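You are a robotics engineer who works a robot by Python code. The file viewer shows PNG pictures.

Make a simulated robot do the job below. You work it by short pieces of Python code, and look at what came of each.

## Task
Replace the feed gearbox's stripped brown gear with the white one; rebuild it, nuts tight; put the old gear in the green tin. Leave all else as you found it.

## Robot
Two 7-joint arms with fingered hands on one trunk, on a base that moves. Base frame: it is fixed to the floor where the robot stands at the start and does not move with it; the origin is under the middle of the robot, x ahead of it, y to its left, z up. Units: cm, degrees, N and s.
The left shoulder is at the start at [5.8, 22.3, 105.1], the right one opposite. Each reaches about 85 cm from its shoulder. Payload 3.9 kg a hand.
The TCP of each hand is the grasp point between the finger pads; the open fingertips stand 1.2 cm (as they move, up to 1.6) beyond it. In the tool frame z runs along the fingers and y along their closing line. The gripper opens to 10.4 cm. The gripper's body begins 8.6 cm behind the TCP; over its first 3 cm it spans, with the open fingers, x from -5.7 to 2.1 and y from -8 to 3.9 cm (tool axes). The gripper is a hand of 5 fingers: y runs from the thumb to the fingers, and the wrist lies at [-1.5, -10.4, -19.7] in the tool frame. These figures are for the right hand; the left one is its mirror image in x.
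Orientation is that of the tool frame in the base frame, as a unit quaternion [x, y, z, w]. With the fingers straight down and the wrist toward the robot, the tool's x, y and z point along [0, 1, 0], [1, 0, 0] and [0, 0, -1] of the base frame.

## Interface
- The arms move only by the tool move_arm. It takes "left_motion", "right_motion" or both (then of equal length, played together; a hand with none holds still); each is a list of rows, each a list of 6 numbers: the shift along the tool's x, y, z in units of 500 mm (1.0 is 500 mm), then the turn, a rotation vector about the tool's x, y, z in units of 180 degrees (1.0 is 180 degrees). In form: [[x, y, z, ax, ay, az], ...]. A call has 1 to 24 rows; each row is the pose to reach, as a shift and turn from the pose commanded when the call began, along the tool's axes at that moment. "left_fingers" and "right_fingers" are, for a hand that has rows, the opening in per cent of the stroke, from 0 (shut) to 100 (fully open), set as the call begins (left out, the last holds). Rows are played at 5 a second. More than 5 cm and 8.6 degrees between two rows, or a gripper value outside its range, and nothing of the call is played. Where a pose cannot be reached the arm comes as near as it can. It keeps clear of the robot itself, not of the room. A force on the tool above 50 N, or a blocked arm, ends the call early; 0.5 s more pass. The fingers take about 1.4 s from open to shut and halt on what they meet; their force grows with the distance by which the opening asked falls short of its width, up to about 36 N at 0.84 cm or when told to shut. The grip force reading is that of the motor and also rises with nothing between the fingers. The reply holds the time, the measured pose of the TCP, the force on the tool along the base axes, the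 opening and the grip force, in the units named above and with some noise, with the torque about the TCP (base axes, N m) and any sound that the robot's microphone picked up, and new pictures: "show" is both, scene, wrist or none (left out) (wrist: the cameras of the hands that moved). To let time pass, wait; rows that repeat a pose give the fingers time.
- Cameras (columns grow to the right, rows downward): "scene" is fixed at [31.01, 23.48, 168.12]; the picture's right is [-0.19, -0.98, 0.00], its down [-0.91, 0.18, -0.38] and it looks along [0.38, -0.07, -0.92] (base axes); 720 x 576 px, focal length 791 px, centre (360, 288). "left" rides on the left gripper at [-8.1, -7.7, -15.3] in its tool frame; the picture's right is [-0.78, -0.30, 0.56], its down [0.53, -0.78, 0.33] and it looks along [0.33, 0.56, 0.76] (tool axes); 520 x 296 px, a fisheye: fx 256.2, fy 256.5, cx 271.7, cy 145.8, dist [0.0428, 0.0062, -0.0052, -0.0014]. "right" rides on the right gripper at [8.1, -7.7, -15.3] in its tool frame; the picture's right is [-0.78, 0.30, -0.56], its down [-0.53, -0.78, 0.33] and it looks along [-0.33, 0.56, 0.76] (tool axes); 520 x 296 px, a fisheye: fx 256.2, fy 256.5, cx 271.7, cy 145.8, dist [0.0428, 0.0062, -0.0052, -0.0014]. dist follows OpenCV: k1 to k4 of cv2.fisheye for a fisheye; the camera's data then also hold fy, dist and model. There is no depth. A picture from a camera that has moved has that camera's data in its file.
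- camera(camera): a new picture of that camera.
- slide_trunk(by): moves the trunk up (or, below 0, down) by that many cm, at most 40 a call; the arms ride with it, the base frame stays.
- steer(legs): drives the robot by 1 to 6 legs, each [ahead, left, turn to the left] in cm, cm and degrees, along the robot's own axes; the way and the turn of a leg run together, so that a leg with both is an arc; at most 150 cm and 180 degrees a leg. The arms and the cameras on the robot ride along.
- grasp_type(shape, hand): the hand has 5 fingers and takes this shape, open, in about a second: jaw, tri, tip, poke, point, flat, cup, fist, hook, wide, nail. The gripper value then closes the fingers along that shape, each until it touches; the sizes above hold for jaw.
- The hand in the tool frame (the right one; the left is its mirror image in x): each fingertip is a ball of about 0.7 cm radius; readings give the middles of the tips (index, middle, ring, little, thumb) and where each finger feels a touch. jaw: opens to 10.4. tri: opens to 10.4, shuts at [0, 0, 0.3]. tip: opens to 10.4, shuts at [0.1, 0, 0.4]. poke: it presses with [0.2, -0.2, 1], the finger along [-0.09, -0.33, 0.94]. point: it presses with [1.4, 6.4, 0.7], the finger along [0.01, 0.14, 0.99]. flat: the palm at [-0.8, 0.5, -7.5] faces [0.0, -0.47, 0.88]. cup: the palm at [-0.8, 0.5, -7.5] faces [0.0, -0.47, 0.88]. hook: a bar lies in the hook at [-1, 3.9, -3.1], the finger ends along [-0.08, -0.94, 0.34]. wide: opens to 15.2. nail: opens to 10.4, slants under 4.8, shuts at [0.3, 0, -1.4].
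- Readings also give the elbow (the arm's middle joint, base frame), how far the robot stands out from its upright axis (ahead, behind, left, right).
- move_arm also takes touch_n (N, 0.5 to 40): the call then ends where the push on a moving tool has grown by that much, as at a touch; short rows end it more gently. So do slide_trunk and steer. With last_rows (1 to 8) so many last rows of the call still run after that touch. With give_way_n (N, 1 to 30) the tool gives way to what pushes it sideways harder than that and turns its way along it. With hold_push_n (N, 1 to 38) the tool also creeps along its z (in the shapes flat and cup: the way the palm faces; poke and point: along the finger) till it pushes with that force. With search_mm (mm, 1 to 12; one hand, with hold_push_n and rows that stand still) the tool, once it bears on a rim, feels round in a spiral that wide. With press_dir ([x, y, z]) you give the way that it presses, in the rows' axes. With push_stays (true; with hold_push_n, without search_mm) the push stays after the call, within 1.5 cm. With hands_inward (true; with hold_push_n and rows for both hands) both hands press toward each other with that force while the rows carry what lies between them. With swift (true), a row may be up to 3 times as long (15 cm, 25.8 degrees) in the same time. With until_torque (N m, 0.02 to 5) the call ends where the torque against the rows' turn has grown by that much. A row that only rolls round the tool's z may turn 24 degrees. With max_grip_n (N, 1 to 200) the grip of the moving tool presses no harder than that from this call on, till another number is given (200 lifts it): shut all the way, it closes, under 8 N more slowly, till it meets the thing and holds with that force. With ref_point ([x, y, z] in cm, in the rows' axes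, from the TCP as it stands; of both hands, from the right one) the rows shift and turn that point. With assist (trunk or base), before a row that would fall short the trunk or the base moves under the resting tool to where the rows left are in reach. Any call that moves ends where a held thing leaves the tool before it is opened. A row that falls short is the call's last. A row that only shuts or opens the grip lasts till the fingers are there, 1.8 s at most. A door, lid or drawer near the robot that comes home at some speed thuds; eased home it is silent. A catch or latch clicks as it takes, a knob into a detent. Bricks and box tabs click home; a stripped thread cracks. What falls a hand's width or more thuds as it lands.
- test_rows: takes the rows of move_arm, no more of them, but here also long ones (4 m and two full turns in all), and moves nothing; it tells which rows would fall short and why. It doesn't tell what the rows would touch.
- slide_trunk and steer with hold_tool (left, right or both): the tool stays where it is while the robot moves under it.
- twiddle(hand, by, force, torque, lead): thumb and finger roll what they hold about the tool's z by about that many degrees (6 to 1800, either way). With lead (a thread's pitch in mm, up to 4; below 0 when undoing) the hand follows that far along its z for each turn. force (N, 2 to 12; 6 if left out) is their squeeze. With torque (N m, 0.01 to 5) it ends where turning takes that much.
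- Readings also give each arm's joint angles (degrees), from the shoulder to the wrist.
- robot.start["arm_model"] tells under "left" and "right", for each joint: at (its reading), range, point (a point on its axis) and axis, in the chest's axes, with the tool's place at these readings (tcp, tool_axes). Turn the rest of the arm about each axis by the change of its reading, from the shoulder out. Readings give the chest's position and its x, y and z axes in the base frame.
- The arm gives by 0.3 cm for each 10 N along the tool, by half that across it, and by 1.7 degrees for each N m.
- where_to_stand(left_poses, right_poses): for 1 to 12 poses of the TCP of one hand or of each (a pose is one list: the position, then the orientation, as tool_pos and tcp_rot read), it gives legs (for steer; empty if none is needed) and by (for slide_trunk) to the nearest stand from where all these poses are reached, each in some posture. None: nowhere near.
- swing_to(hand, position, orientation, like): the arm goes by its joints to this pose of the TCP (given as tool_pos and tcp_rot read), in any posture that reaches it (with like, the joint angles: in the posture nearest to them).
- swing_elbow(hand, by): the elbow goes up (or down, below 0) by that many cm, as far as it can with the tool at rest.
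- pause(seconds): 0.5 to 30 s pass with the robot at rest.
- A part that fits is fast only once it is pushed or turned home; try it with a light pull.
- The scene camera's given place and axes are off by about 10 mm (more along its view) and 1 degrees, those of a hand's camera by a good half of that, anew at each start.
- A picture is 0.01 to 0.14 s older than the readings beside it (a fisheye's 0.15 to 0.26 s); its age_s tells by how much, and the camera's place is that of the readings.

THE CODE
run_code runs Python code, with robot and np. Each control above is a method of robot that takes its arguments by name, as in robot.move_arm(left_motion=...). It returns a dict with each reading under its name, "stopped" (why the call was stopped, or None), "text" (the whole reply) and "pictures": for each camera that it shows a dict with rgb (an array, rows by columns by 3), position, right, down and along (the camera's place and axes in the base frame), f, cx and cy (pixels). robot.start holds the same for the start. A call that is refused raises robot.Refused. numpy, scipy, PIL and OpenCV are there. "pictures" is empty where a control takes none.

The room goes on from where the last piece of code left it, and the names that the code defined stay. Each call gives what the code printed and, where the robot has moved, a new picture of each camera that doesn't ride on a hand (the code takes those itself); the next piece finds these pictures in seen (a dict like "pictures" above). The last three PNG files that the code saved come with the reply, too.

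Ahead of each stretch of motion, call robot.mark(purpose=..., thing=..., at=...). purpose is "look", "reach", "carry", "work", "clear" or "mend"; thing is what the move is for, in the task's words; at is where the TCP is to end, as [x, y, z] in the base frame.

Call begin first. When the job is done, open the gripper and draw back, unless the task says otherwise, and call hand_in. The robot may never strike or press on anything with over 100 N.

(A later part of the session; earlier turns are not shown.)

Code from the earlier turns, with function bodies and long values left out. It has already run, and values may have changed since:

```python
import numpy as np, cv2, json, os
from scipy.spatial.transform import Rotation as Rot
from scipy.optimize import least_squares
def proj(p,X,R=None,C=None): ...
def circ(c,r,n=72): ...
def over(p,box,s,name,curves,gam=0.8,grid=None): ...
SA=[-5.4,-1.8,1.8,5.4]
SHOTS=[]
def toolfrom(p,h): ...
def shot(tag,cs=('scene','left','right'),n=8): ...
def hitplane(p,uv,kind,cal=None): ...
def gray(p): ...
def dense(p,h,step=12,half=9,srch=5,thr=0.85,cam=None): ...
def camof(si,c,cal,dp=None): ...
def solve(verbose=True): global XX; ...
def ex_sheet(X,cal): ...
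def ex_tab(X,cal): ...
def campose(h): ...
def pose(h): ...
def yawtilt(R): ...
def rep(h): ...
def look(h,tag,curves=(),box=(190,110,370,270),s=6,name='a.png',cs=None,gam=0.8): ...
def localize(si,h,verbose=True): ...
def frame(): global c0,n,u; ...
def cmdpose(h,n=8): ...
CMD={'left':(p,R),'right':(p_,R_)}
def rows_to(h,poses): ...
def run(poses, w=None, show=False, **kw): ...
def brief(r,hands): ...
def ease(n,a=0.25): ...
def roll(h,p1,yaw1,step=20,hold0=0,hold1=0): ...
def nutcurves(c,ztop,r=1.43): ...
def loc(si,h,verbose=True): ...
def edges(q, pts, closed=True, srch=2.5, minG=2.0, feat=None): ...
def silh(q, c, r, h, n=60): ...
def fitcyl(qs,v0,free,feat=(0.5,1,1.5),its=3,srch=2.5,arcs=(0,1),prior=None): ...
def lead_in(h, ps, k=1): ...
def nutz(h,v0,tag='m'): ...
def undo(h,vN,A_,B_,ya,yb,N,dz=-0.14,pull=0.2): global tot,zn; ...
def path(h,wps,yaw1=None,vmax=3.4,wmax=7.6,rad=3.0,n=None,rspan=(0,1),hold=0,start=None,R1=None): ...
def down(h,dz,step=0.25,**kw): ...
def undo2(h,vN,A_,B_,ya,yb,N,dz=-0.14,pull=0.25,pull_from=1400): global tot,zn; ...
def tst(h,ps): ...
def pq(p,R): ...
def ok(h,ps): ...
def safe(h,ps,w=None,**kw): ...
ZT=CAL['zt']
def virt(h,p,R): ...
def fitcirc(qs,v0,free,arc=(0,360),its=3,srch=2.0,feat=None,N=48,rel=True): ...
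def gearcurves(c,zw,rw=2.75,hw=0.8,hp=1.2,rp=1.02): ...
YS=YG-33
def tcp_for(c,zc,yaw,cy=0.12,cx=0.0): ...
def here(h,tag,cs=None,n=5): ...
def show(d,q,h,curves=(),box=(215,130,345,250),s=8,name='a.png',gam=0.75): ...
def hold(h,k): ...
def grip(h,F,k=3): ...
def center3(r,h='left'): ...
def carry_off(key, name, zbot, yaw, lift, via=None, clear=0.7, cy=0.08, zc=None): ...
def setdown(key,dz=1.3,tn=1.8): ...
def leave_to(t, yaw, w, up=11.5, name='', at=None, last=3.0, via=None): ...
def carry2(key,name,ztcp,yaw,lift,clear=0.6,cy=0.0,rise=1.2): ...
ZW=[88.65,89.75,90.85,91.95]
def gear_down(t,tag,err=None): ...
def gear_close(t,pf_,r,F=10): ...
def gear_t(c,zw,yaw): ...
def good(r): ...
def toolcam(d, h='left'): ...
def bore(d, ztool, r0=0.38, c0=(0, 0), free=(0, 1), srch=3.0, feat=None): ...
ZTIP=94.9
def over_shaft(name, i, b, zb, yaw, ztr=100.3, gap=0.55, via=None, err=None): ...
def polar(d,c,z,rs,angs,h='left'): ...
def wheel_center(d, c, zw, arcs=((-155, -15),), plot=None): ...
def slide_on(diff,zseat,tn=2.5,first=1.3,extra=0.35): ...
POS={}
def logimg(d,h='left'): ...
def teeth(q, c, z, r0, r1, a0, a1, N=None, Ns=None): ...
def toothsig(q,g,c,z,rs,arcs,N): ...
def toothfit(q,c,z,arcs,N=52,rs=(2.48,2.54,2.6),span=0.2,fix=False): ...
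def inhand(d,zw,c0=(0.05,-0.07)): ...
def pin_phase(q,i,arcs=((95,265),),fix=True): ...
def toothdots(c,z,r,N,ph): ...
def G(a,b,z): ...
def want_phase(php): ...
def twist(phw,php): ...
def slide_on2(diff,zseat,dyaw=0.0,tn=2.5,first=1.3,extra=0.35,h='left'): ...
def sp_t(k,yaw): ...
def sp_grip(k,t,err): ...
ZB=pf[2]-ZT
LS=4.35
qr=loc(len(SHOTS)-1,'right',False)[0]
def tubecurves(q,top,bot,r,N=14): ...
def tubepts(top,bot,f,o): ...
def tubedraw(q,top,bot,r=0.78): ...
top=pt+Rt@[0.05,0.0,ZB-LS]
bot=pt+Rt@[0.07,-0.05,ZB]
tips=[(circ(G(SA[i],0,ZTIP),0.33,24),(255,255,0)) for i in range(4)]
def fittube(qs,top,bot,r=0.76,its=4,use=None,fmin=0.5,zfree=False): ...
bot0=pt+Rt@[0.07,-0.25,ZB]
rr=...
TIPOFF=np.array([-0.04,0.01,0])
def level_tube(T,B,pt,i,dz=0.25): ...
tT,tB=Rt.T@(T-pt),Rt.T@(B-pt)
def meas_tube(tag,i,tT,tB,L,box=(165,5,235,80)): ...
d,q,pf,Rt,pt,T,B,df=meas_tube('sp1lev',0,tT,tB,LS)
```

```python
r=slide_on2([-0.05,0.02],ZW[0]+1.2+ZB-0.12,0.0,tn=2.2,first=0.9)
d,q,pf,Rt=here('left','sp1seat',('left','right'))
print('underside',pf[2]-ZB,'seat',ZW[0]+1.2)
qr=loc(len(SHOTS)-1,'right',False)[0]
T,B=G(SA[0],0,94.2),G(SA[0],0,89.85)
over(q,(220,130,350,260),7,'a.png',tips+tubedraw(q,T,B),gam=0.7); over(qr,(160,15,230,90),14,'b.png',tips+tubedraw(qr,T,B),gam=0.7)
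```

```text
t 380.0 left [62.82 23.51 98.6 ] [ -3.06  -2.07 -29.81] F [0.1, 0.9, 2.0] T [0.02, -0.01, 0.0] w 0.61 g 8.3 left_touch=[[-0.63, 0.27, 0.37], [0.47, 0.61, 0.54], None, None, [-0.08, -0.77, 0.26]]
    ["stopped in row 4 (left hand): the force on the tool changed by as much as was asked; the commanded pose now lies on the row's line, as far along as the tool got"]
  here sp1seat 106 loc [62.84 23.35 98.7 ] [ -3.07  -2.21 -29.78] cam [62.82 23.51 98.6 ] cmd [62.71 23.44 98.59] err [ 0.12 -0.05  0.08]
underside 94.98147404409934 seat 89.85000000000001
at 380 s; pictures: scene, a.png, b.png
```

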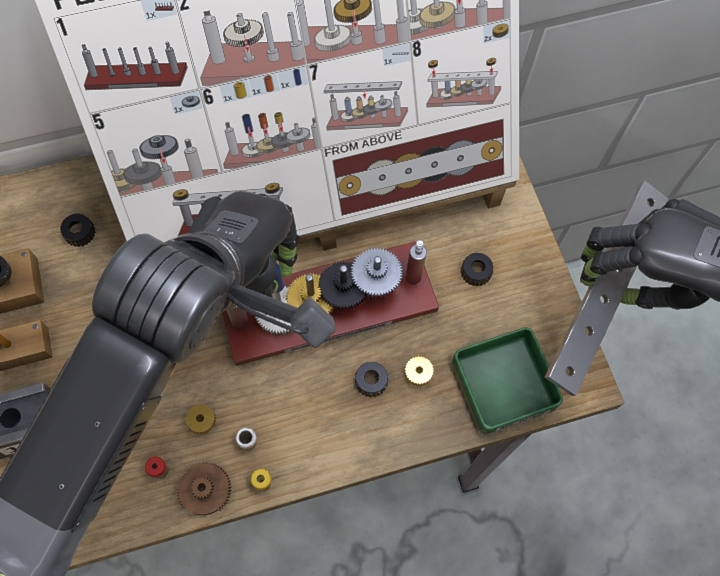

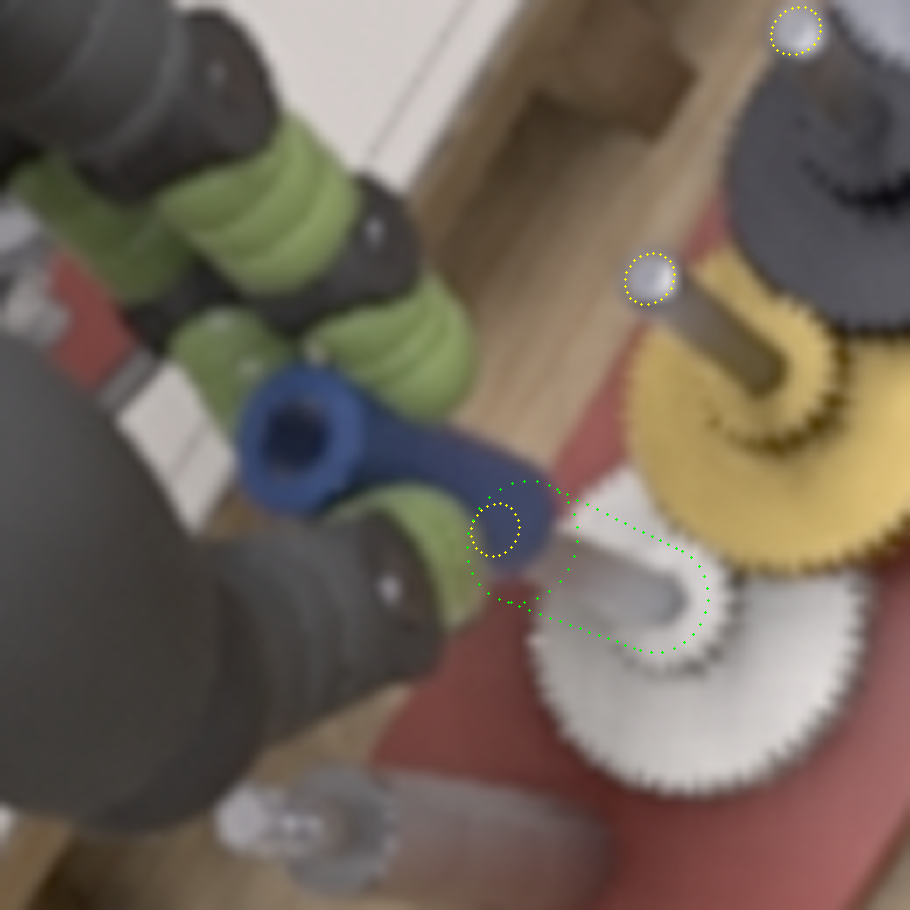

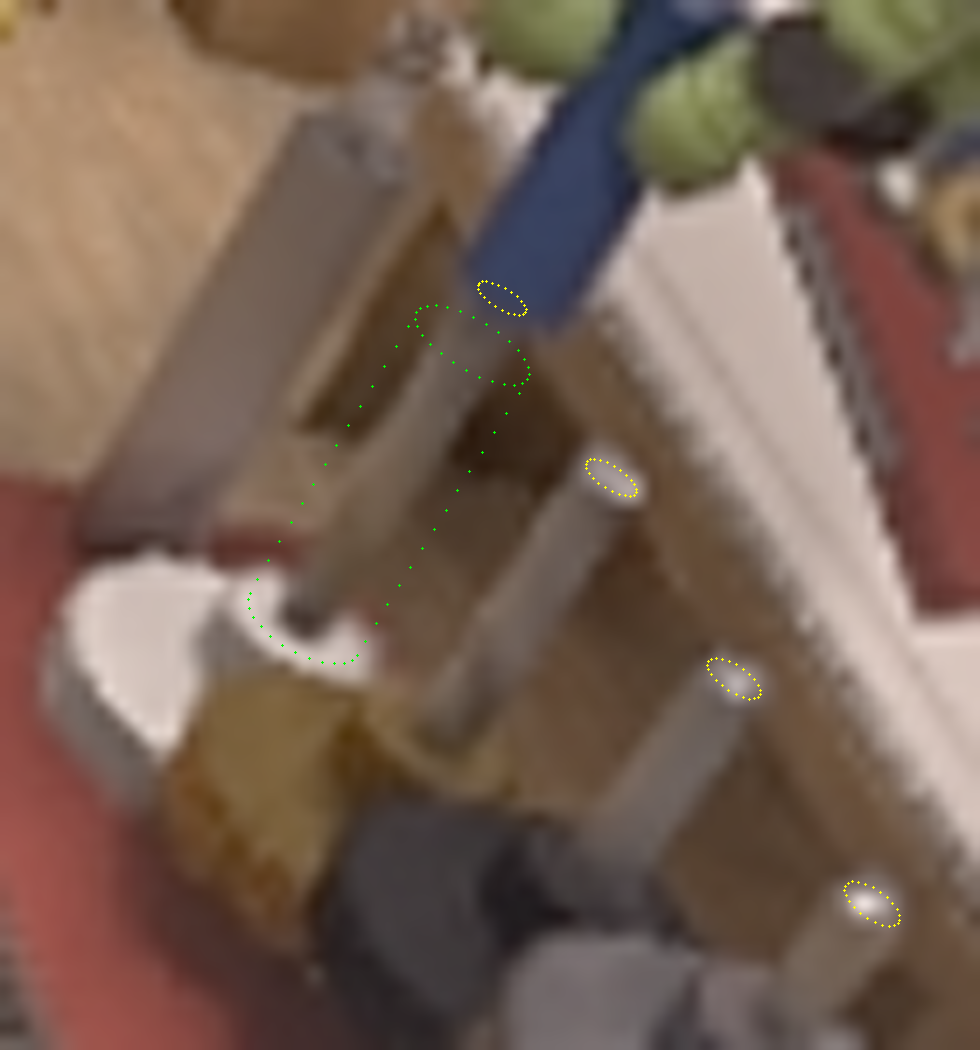

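```python
d,q,pf,Rt,pt,T,B,df=meas_tube('sp1touch',0,tT,tB,LS)
for i in (1,2,3): print(i,fitcirc([q],[*G(SA[i],0,ZTIP),0.33],[0,1],srch=2.0)[0]-[*G(SA[i],0,ZTIP),0])
# shaft 1's own axis from its silhouette in both cameras
qr=loc(len(SHOTS)-1,'right',False)[0]
T2,B2,rr,n_,m_=fittube([q,qr],G(SA[0],0,94.6),G(SA[0],0,90.2),r=0.35,use=[(0,1),(0,1)],fmin=0.15); print(T2-G(SA[0],0,94.6),B2-G(SA[0],0,90.2),rr,n_,m_)
```

```text
here sp1touch 107 loc [62.84 23.35 98.7 ] [ -3.07  -2.21 -29.78] cam [62.82 23.51 98.6 ] cmd [62.71 23.44 98.59] err [ 0.12 -0.05  0.08]
  fit 0.7785164811575096 119 0.23 bot-tip [ 0.04 -0.17  0.15] tilt deg [-1.47  1.08] tool [-0.04 -0.09 -0.71] [ 0.13 -0.17  3.65]
1 [-0.01 -0.06  0.    0.33]
2 [-0.03 -0.03  0.    0.33]
3 [ 0.   -0.11  0.    0.33]
[-0.03  0.05 -0.  ] [-0.05 -0.04 -0.  ] 0.38479250986198993 40 0.09
at 380 s; pictures: a.png, b.png
```

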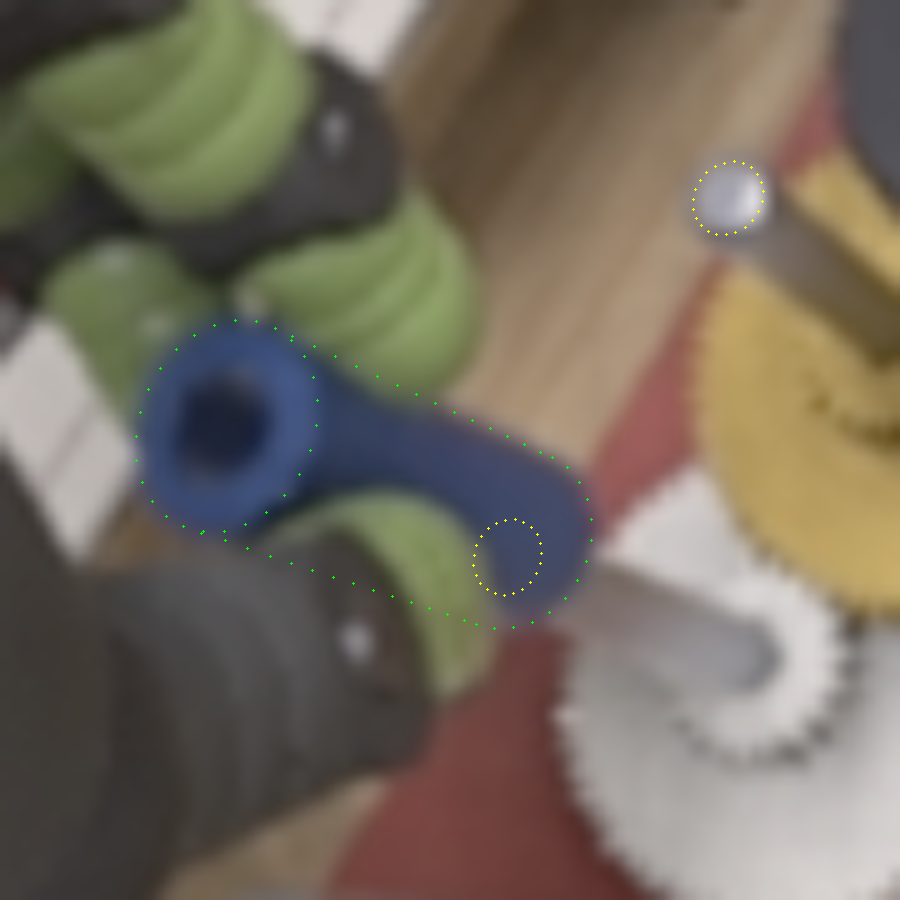

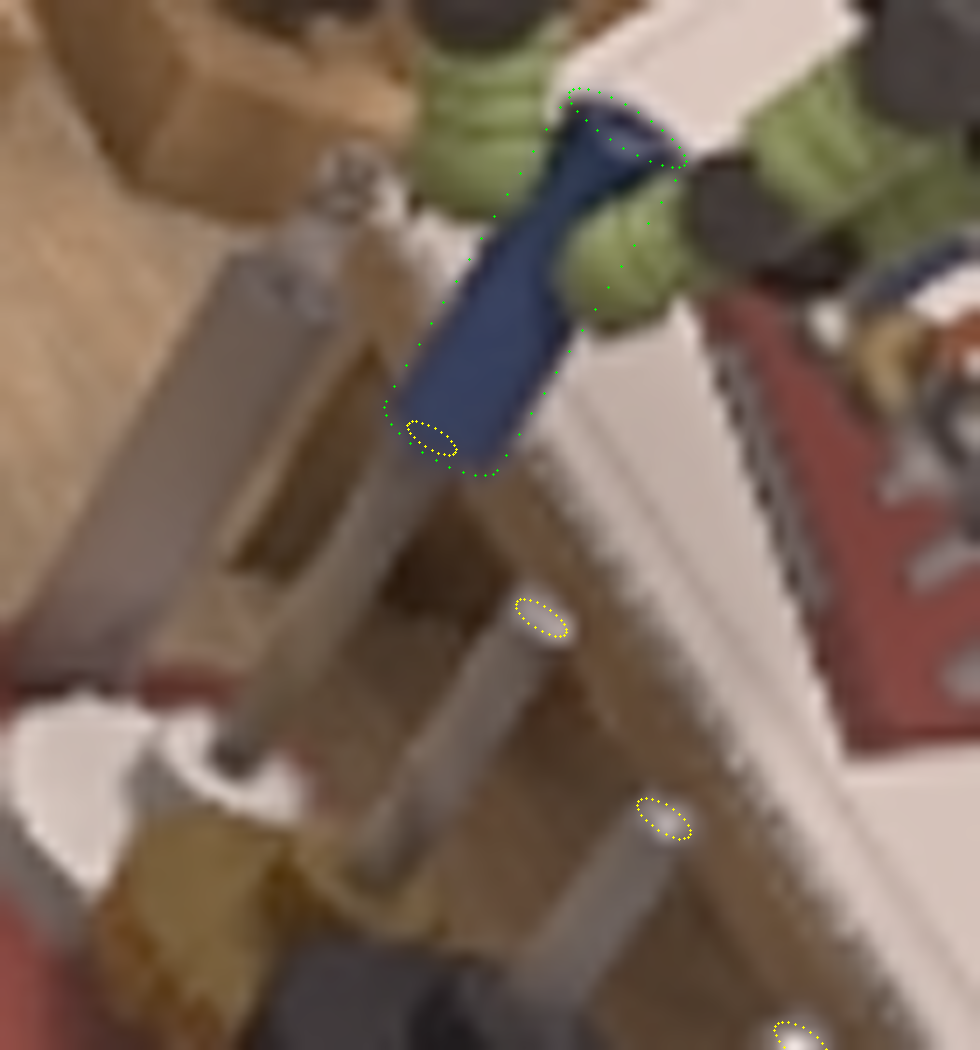

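```python
def reslide(df,zseat,tn=2.5,up=0.14):
    h='left'; p,R=CMD[h]; p1=p-np.array([df[0],df[1],0])
    zs=[-up,-up,0.0,0.14,0.3,0.48]; z=zs[-1]; total=p[2]-zseat+0.35
    while z<total-0.9: z+=0.45; zs.append(z)
    while z<total: z+=0.22; zs.append(z)
    ps=[(p1-[0,0,z],R) for z in zs]; ps[0]=((p+p1)/2+[0,0,up],R)
    return run({h:ps[:24]},touch_n=tn)
r=reslide([0.02,-0.11],ZW[0]+1.2+ZB-0.12,tn=3.0)
d,q,pf,Rt=here('left','sp1seat',('left','right'))
print('underside',pf[2]-ZB,'seat',ZW[0]+1.2)
qr=loc(len(SHOTS)-1,'right',False)[0]
T,B=G(SA[0],0,94.2),G(SA[0],0,89.85)
over(q,(220,130,350,260),7,'a.png',tips+tubedraw(q,T,B),gam=0.7); over(qr,(160,15,230,90),14,'b.png',tips+tubedraw(qr,T,B),gam=0.7)
```

```text
t 384.5 left [62.8  23.51 93.42] [ -3.07  -2.16 -29.86] F [0.3, -1.1, 1.8] T [0.02, 0.0, -0.03] w 0.72 g 8.4 left_touch=[[-0.62, 0.35, 0.4], [0.67, 0.61, 0.26], None, None, [0.03, -0.7, 0.25]]
    ["stopped in row 19 (left hand): the force on the tool changed by as much as was asked; the commanded pose now lies on the row's line, as far along as the tool got"]
  here sp1seat 108 loc [62.79 23.51 93.43] [ -3.09  -2.25 -29.78] cam [62.8  23.51 93.42] cmd [62.68 23.57 93.3 ] err [ 0.12 -0.06  0.13]
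underside 89.73831103413767 seat 89.85000000000001
at 385 s; pictures: scene, a.png, b.png
```

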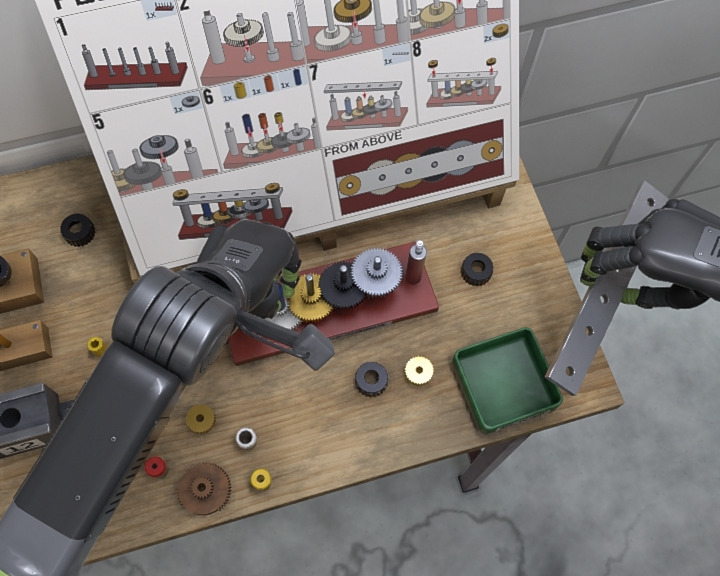

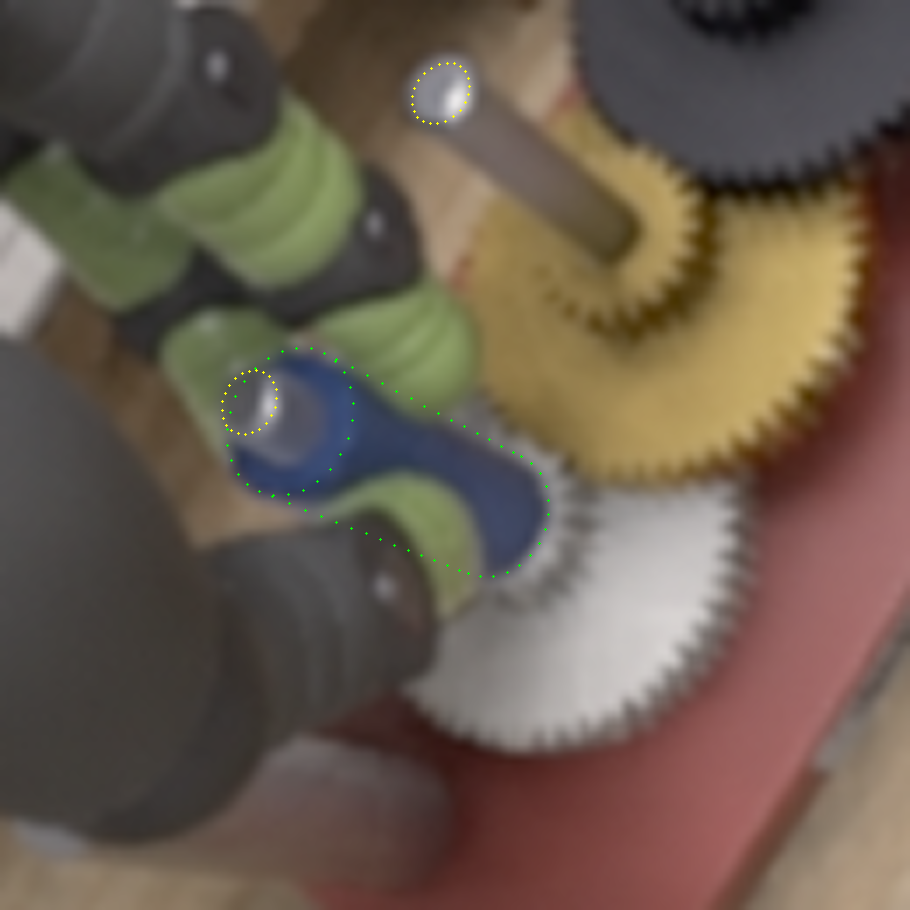

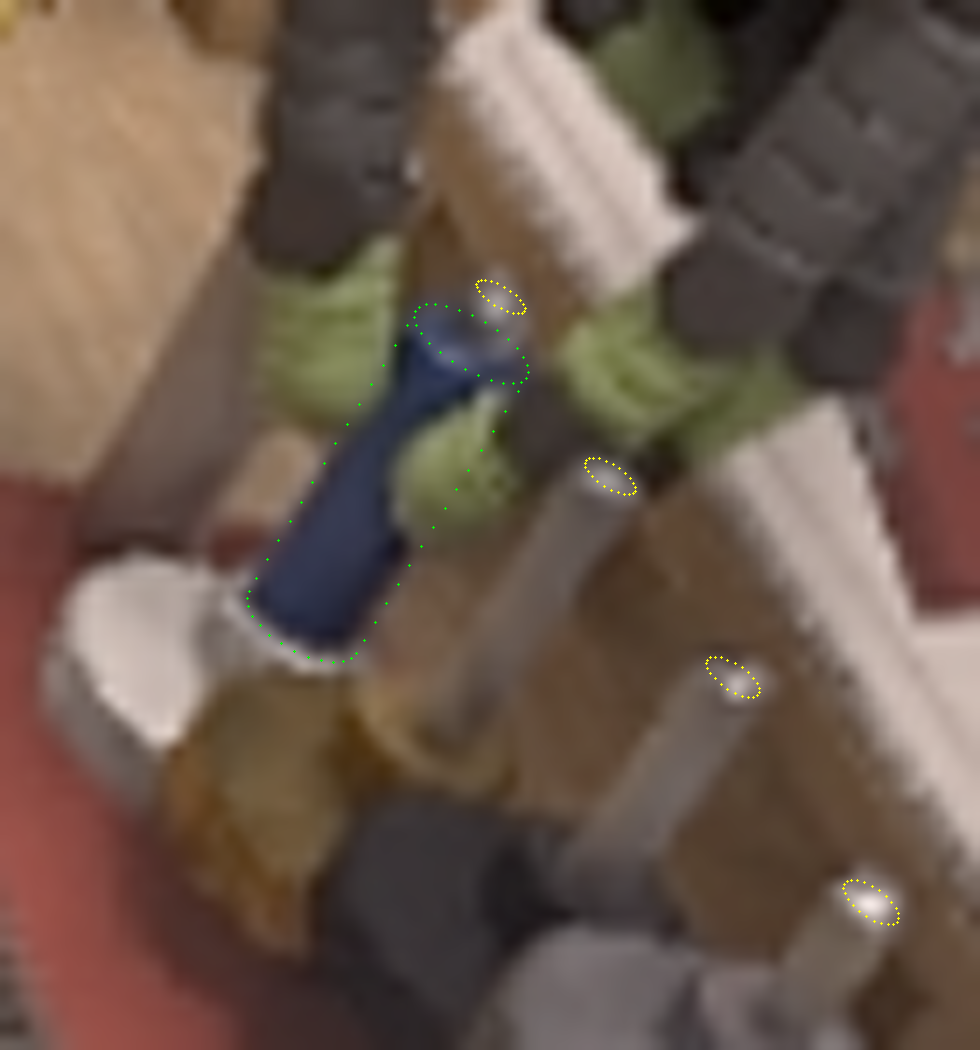

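```python
t=sp_t('sp2',-25)
r=leave_to(t,-25,2.7,up=6.5,name='orange spacer',last=2.6)
d,q,pf,Rt=here('left','sp2_pre',('left',))
v,n_,m_=fitcyl([q],[*POS['sp2'],0.77,3.25],[0,1]); print(v,n_,m_,fitcirc([q],[*POS['sp2'],0.4],[0,1]))
show(d,q,'left',[circ(POS['sp2'],0.77,30),circ(POS['sp2'],0.4,20),(circ([*POS['sp2'][:2],ZT],0.77,30),(255,0,255))],box=(220,130,370,270),s=6,name='b.png',gam=0.7)
if np.abs(v[:2]-POS['sp2'][:2]).max()<0.15:
    r,d,q,pf,Rt=sp_grip('sp2',t,[0.1,0.02,0.08])
    show(d,q,'left',[circ(POS['sp2'],0.75,30),circ(POS['sp2'],0.38,20),(circ([*POS['sp2'][:2],ZT],0.75,30),(255,0,255))],box=(235,150,325,240),s=10,name='a.png',gam=0.7)
```

```text
t 388.8 left [57.92 41.9  91.21] [ -0.     0.05 -25.22] F [-1.0, -0.2, 0.1] T [0.03, -0.01, 0.0] w 2.88 g 0.1
  here sp2_pre 109 loc [57.88 41.95 91.26] [ -0.04   0.07 -25.26] cam [57.92 41.9  91.21] cmd [57.95 41.94 91.1 ] err [-0.06 -0.    0.14]
[58.09 41.96 89.18  0.77  3.25] 60 0.0821635734588498 (array([58.04, 41.96, 89.18,  0.4 ]), 48, np.float64(0.15))
t 389.9 left [58.02 41.86 88.62] [  0.02   0.07 -25.14] F [-0.5, -0.1, 0.3] T [0.05, -0.03, -0.01] w 2.88 g 0.0 left_mean force=[-0.1, 0.01, -0.3]
  here sp2_down 110 loc [57.93 41.89 88.57] [ -0.08   0.12 -25.24] cam [58.02 41.86 88.62] cmd [57.85 41.92 88.42] err [ 0.11 -0.03  0.17]
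  off [ 0.01 -0.05  0.09]
t 391.6 left [57.96 42.01 88.51] [ -0.05   0.14 -25.23] F [-0.7, 0.4, -0.2] T [0.01, 0.0, 0.0] w 0.71 g 5.9 left_mean force=[0.0, 0.39, 0.54] left_touch=[[-0.49, 0.59, 0.35], [0.52, 0.7, 0.45], None, None, [-0.03, -0.6, 0.26]]
  tips [[-0.85, 1.01, 0.41], [0.87, 1.18, 0.38], [-0.06, -1.21, 0.33]] (array([0.11, 0.1 ]), np.float64(1.3212158484922507)) True
  here sp2_grip2 111 loc [57.95 41.98 88.56] [ -0.1    0.11 -25.25] cam [57.96 42.01 88.51] cmd [57.84 41.96 88.42] err [0.11 0.03 0.12]
at 392 s; pictures: scene, b.png, a.png
```

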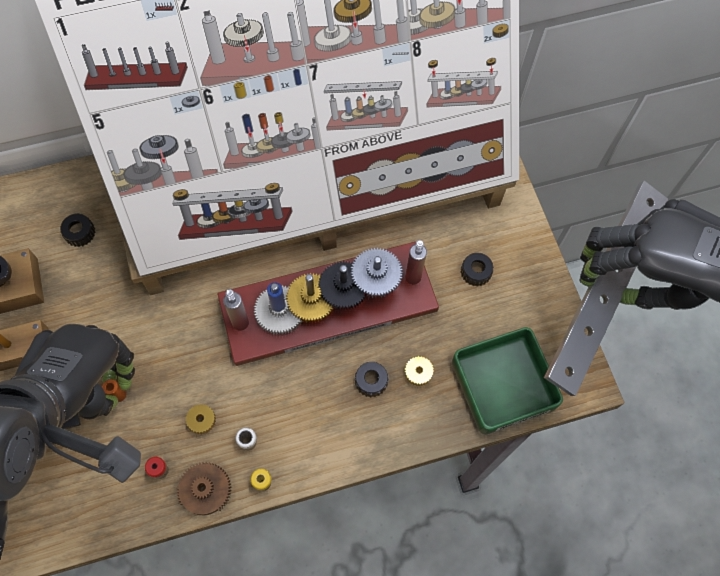

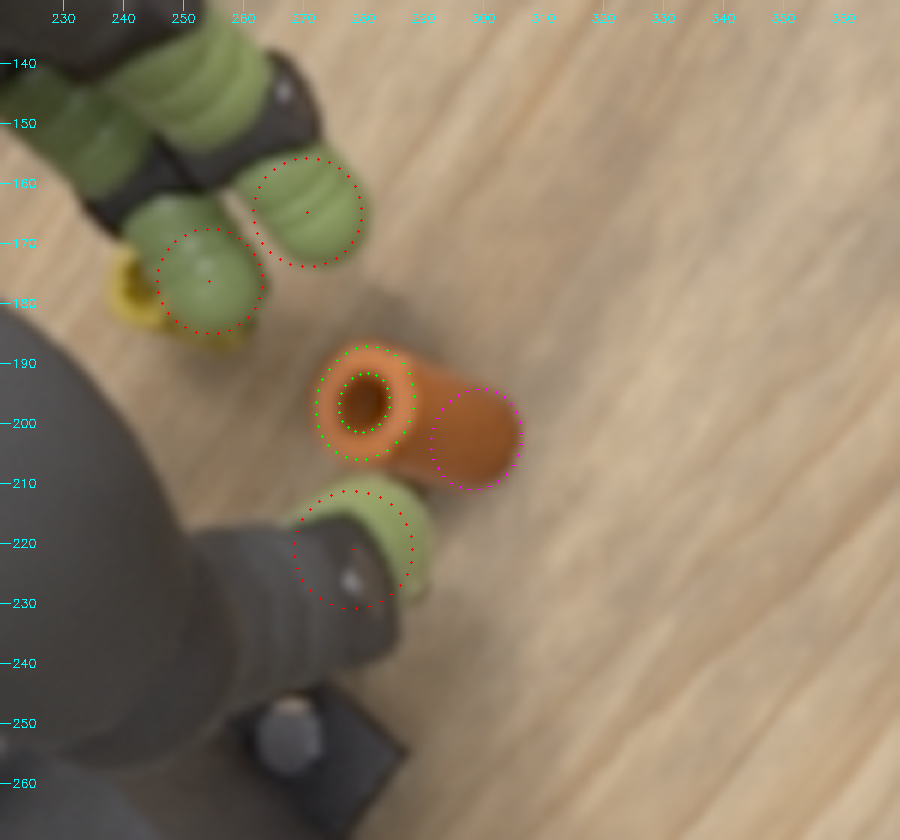

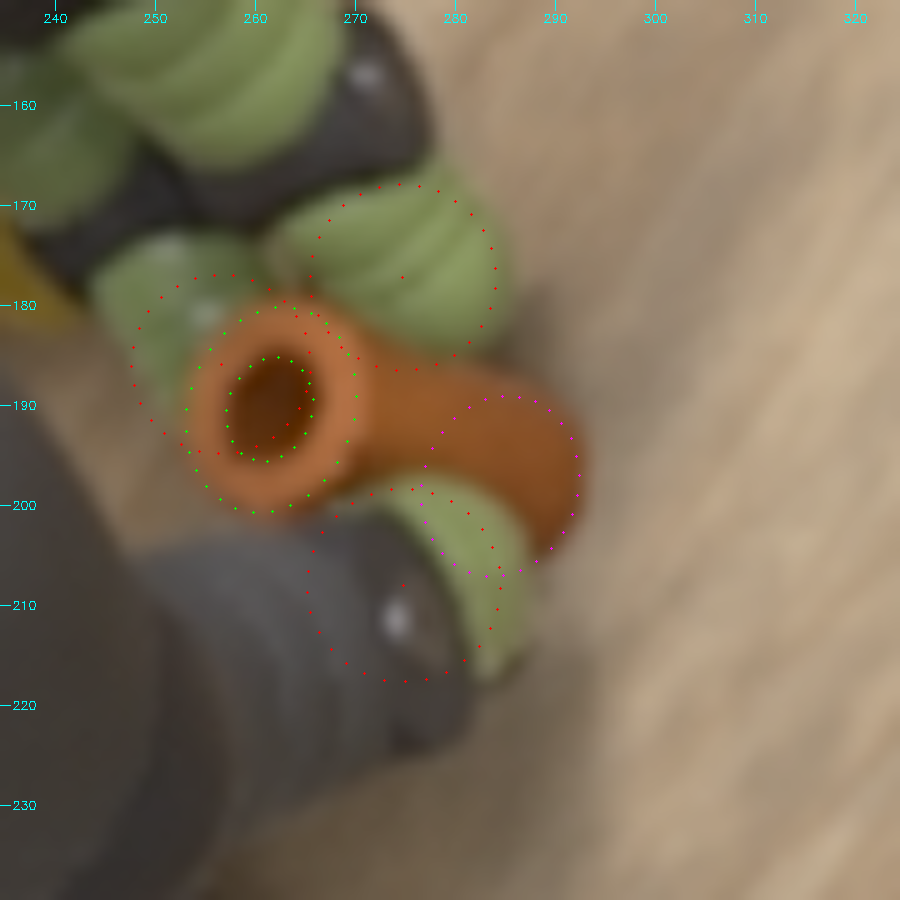

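```python
ZB=pf[2]-ZT; LS=3.25; print(ZB)
r=over_shaft('orange spacer',1,[0.08,-0.02],ZB,YS,ztr=100.5,gap=0.5,err=np.array([0.15,-0.03,0.12]))
tT,tB=np.array([0.0,0.06,ZB-LS]),np.array([0.08,-0.02,ZB])
d,q,pf,Rt,pt,T,B,df=meas_tube('sp2hover',1,tT,tB,LS,box=(175,15,245,90))
for i in (0,2,3): print(i,fitcirc([q],[*G(SA[i],0,ZTIP),0.33],[0,1],srch=2.0)[0]-[*G(SA[i],0,ZTIP),0])
qr=loc(len(SHOTS)-1,'right',False)[0]
T2,B2,rr,n_,m_=fittube([q,qr],G(SA[1],0,94.6),G(SA[1],0,91.3),r=0.37,use=[(0,1),(0,1)],fmin=0.15); print(T2-G(SA[1],0,94.6),B2-G(SA[1],0,91.3),rr,n_,m_)
```

```text
2.6139851909923664
t 396.7 left [63.03 19.86 98.  ] [  0.14   0.16 -29.6 ] F [-0.5, -0.3, -0.2] T [0.02, 0.0, -0.07] w 0.7 g 7.8 left_mean force=[0.18, 0.19, -0.06] left_touch=[[-0.57, 0.6, 0.3], [0.49, 0.71, 0.39], None, None, [-0.01, -0.54, 0.27]]
  here sp2hover 112 loc [63.02 19.71 98.04] [  0.13   0.08 -29.57] cam [63.03 19.86 98.  ] cmd [62.88 19.83 97.89] err [ 0.14 -0.08  0.13]
  fit 0.7774384686652274 113 0.25 bot-tip [-0.03 -0.31  0.62] tilt deg [1.05 1.27] tool [-0.04  0.05 -0.73] [-0.14  0.04  2.52]
0 [-0.03  0.03  0.    0.33]
2 [-0.02  0.    0.    0.33]
3 [-0.05  0.09  0.    0.33]
[-0.05  0.04  0.  ] [ 0.1  -0.01  0.  ] 0.3823388004754138 58 0.1
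at 397 s; pictures: scene, a.png, b.png
```

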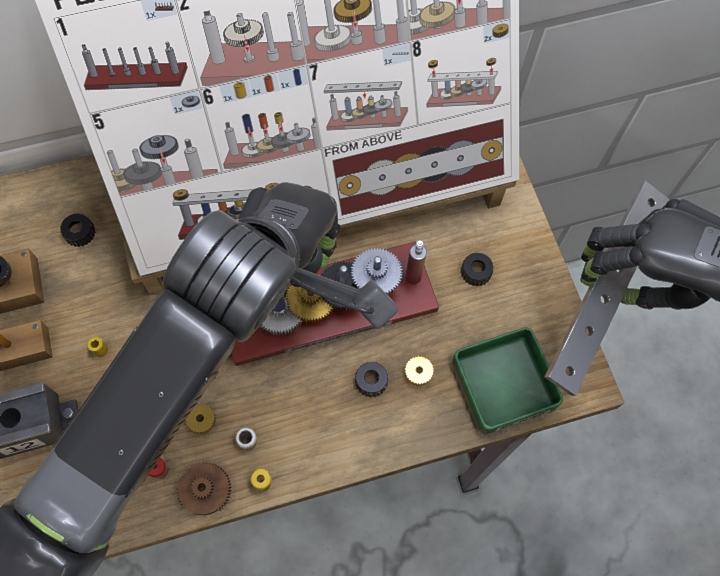

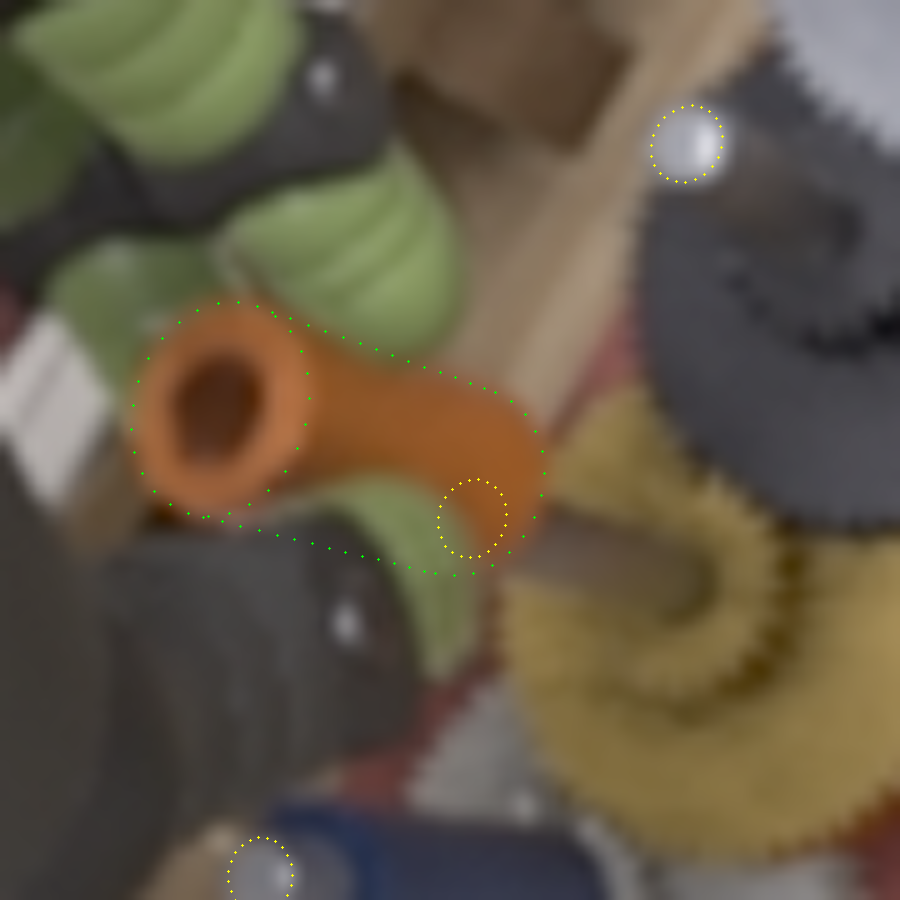

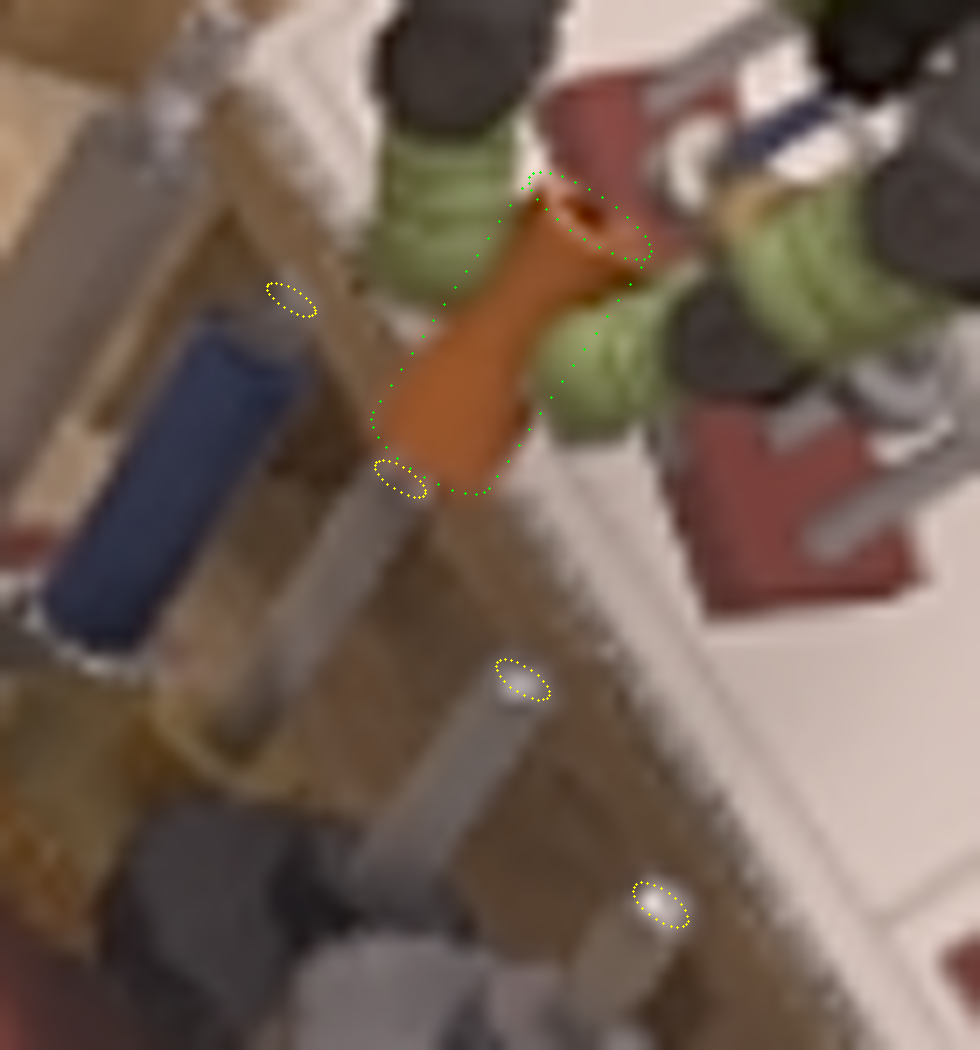

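```python
robot.mark(purpose='work',thing='orange spacer',at=[float(x) for x in G(SA[1],0,93.5)])
tT,tB=Rt.T@(T-pt),Rt.T@(B-pt)
r=safe('left',level_tube(T+[0,0.05,0],B+[0,0.05,0],pt+[0,0.05,0],1,dz=0.28))
d,q,pf,Rt,pt,T,B,df=meas_tube('sp2lev',1,tT,tB,LS,box=(175,15,245,90))
for i in (0,2,3): print(i,fitcirc([q],[*G(SA[i],0,ZTIP),0.33],[0,1],srch=2.0)[0]-[*G(SA[i],0,ZTIP),0])
```

```text
rot [ 1.27 -1.05  0.  ] shift [-0.01  0.21 -0.28]
t 397.8 left [63.04 20.06 97.85] [  1.45  -0.48 -29.61] F [0.1, -0.9, 0.5] T [0.0, 0.0, 0.02] w 0.7 g 8.5 left_mean force=[-0.18, -0.15, 0.32] left_touch=[[-0.55, 0.66, 0.41], [0.43, 0.68, 0.37], None, None, [0.02, -0.63, 0.32]]
  here sp2lev 113 loc [63.02 20.01 97.72] [  1.49  -0.58 -29.55] cam [63.04 20.06 97.85] cmd [62.87 20.04 97.61] err [ 0.16 -0.01  0.15]
  fit 0.7799655692948427 116 0.21 bot-tip [0.02 0.04 0.28] tilt deg [0.29 0.13] tool [-0.03  0.06 -0.71] [-0.13  0.04  2.54]
0 [0.01 0.02 0.   0.33]
2 [-0.02  0.02  0.    0.33]
3 [-0.03  0.09  0.    0.33]
at 398 s; pictures: scene, a.png, b.png
```

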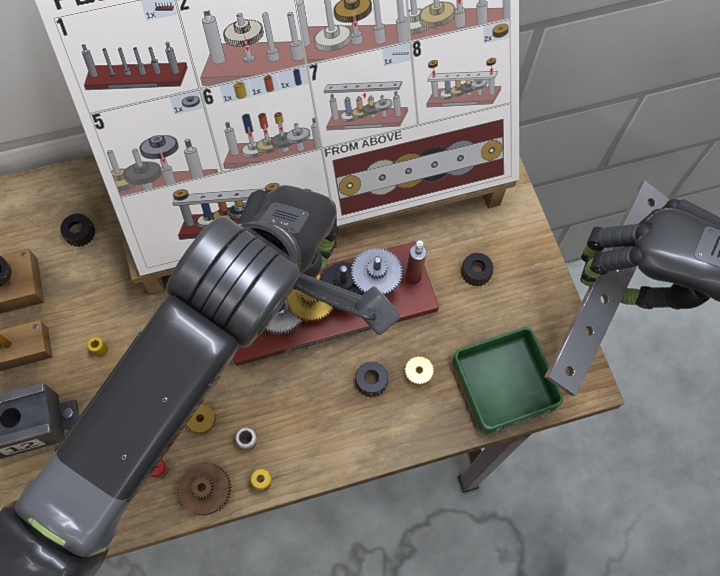

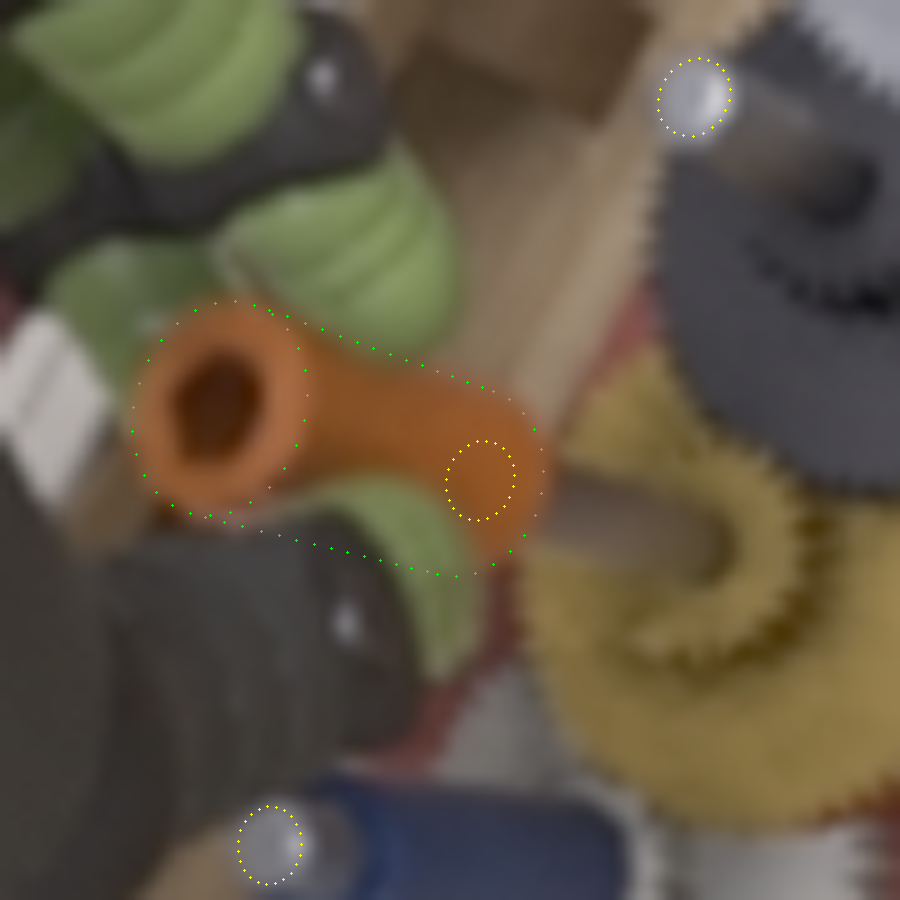

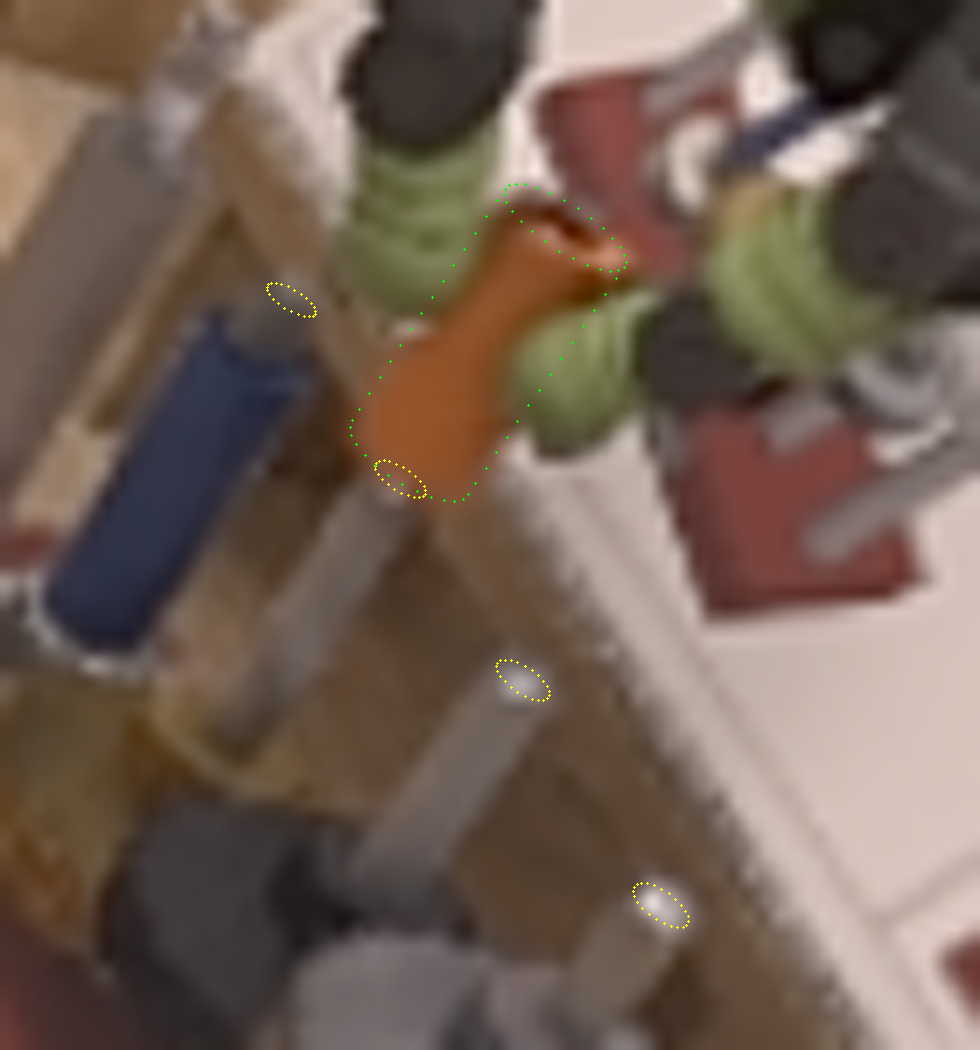

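```python
r=slide_on2([-0.02,0.0],ZW[1]+1.2+ZB-0.15,0.0,tn=2.8,first=0.9)
d,q,pf,Rt=here('left','sp2seat',('left','right'))
print('underside',pf[2]-ZB,'seat',ZW[1]+1.2)
qr=loc(len(SHOTS)-1,'right',False)[0]
T,B=G(SA[1],0,94.2),G(SA[1],0,90.95)
over(q,(220,130,350,260),7,'a.png',tips+tubedraw(q,T,B),gam=0.7); over(qr,(165,15,235,90),14,'b.png',tips+tubedraw(qr,T,B),gam=0.7)
```

```text
t 401.4 left [63.   20.   93.47] [  1.51  -0.52 -29.57] F [-1.1, -0.8, 1.5] T [0.0, -0.02, 0.01] w 0.61 g 6.5 left_touch=[[-0.63, 0.62, 0.38], [0.63, 0.59, 0.43], None, None, [-0.01, -0.55, 0.31]]
    ["stopped in row 15 (left hand): the force on the tool changed by as much as was asked; the commanded pose now lies on the row's line, as far along as the tool got"]
  here sp2seat 114 loc [63.01 20.01 93.52] [  1.45  -0.57 -29.59] cam [63.   20.   93.47] cmd [62.94 20.02 93.46] err [ 0.07 -0.02  0.04]
underside 90.88963241492496 seat 90.95
at 401 s; pictures: scene, a.png, b.png
```

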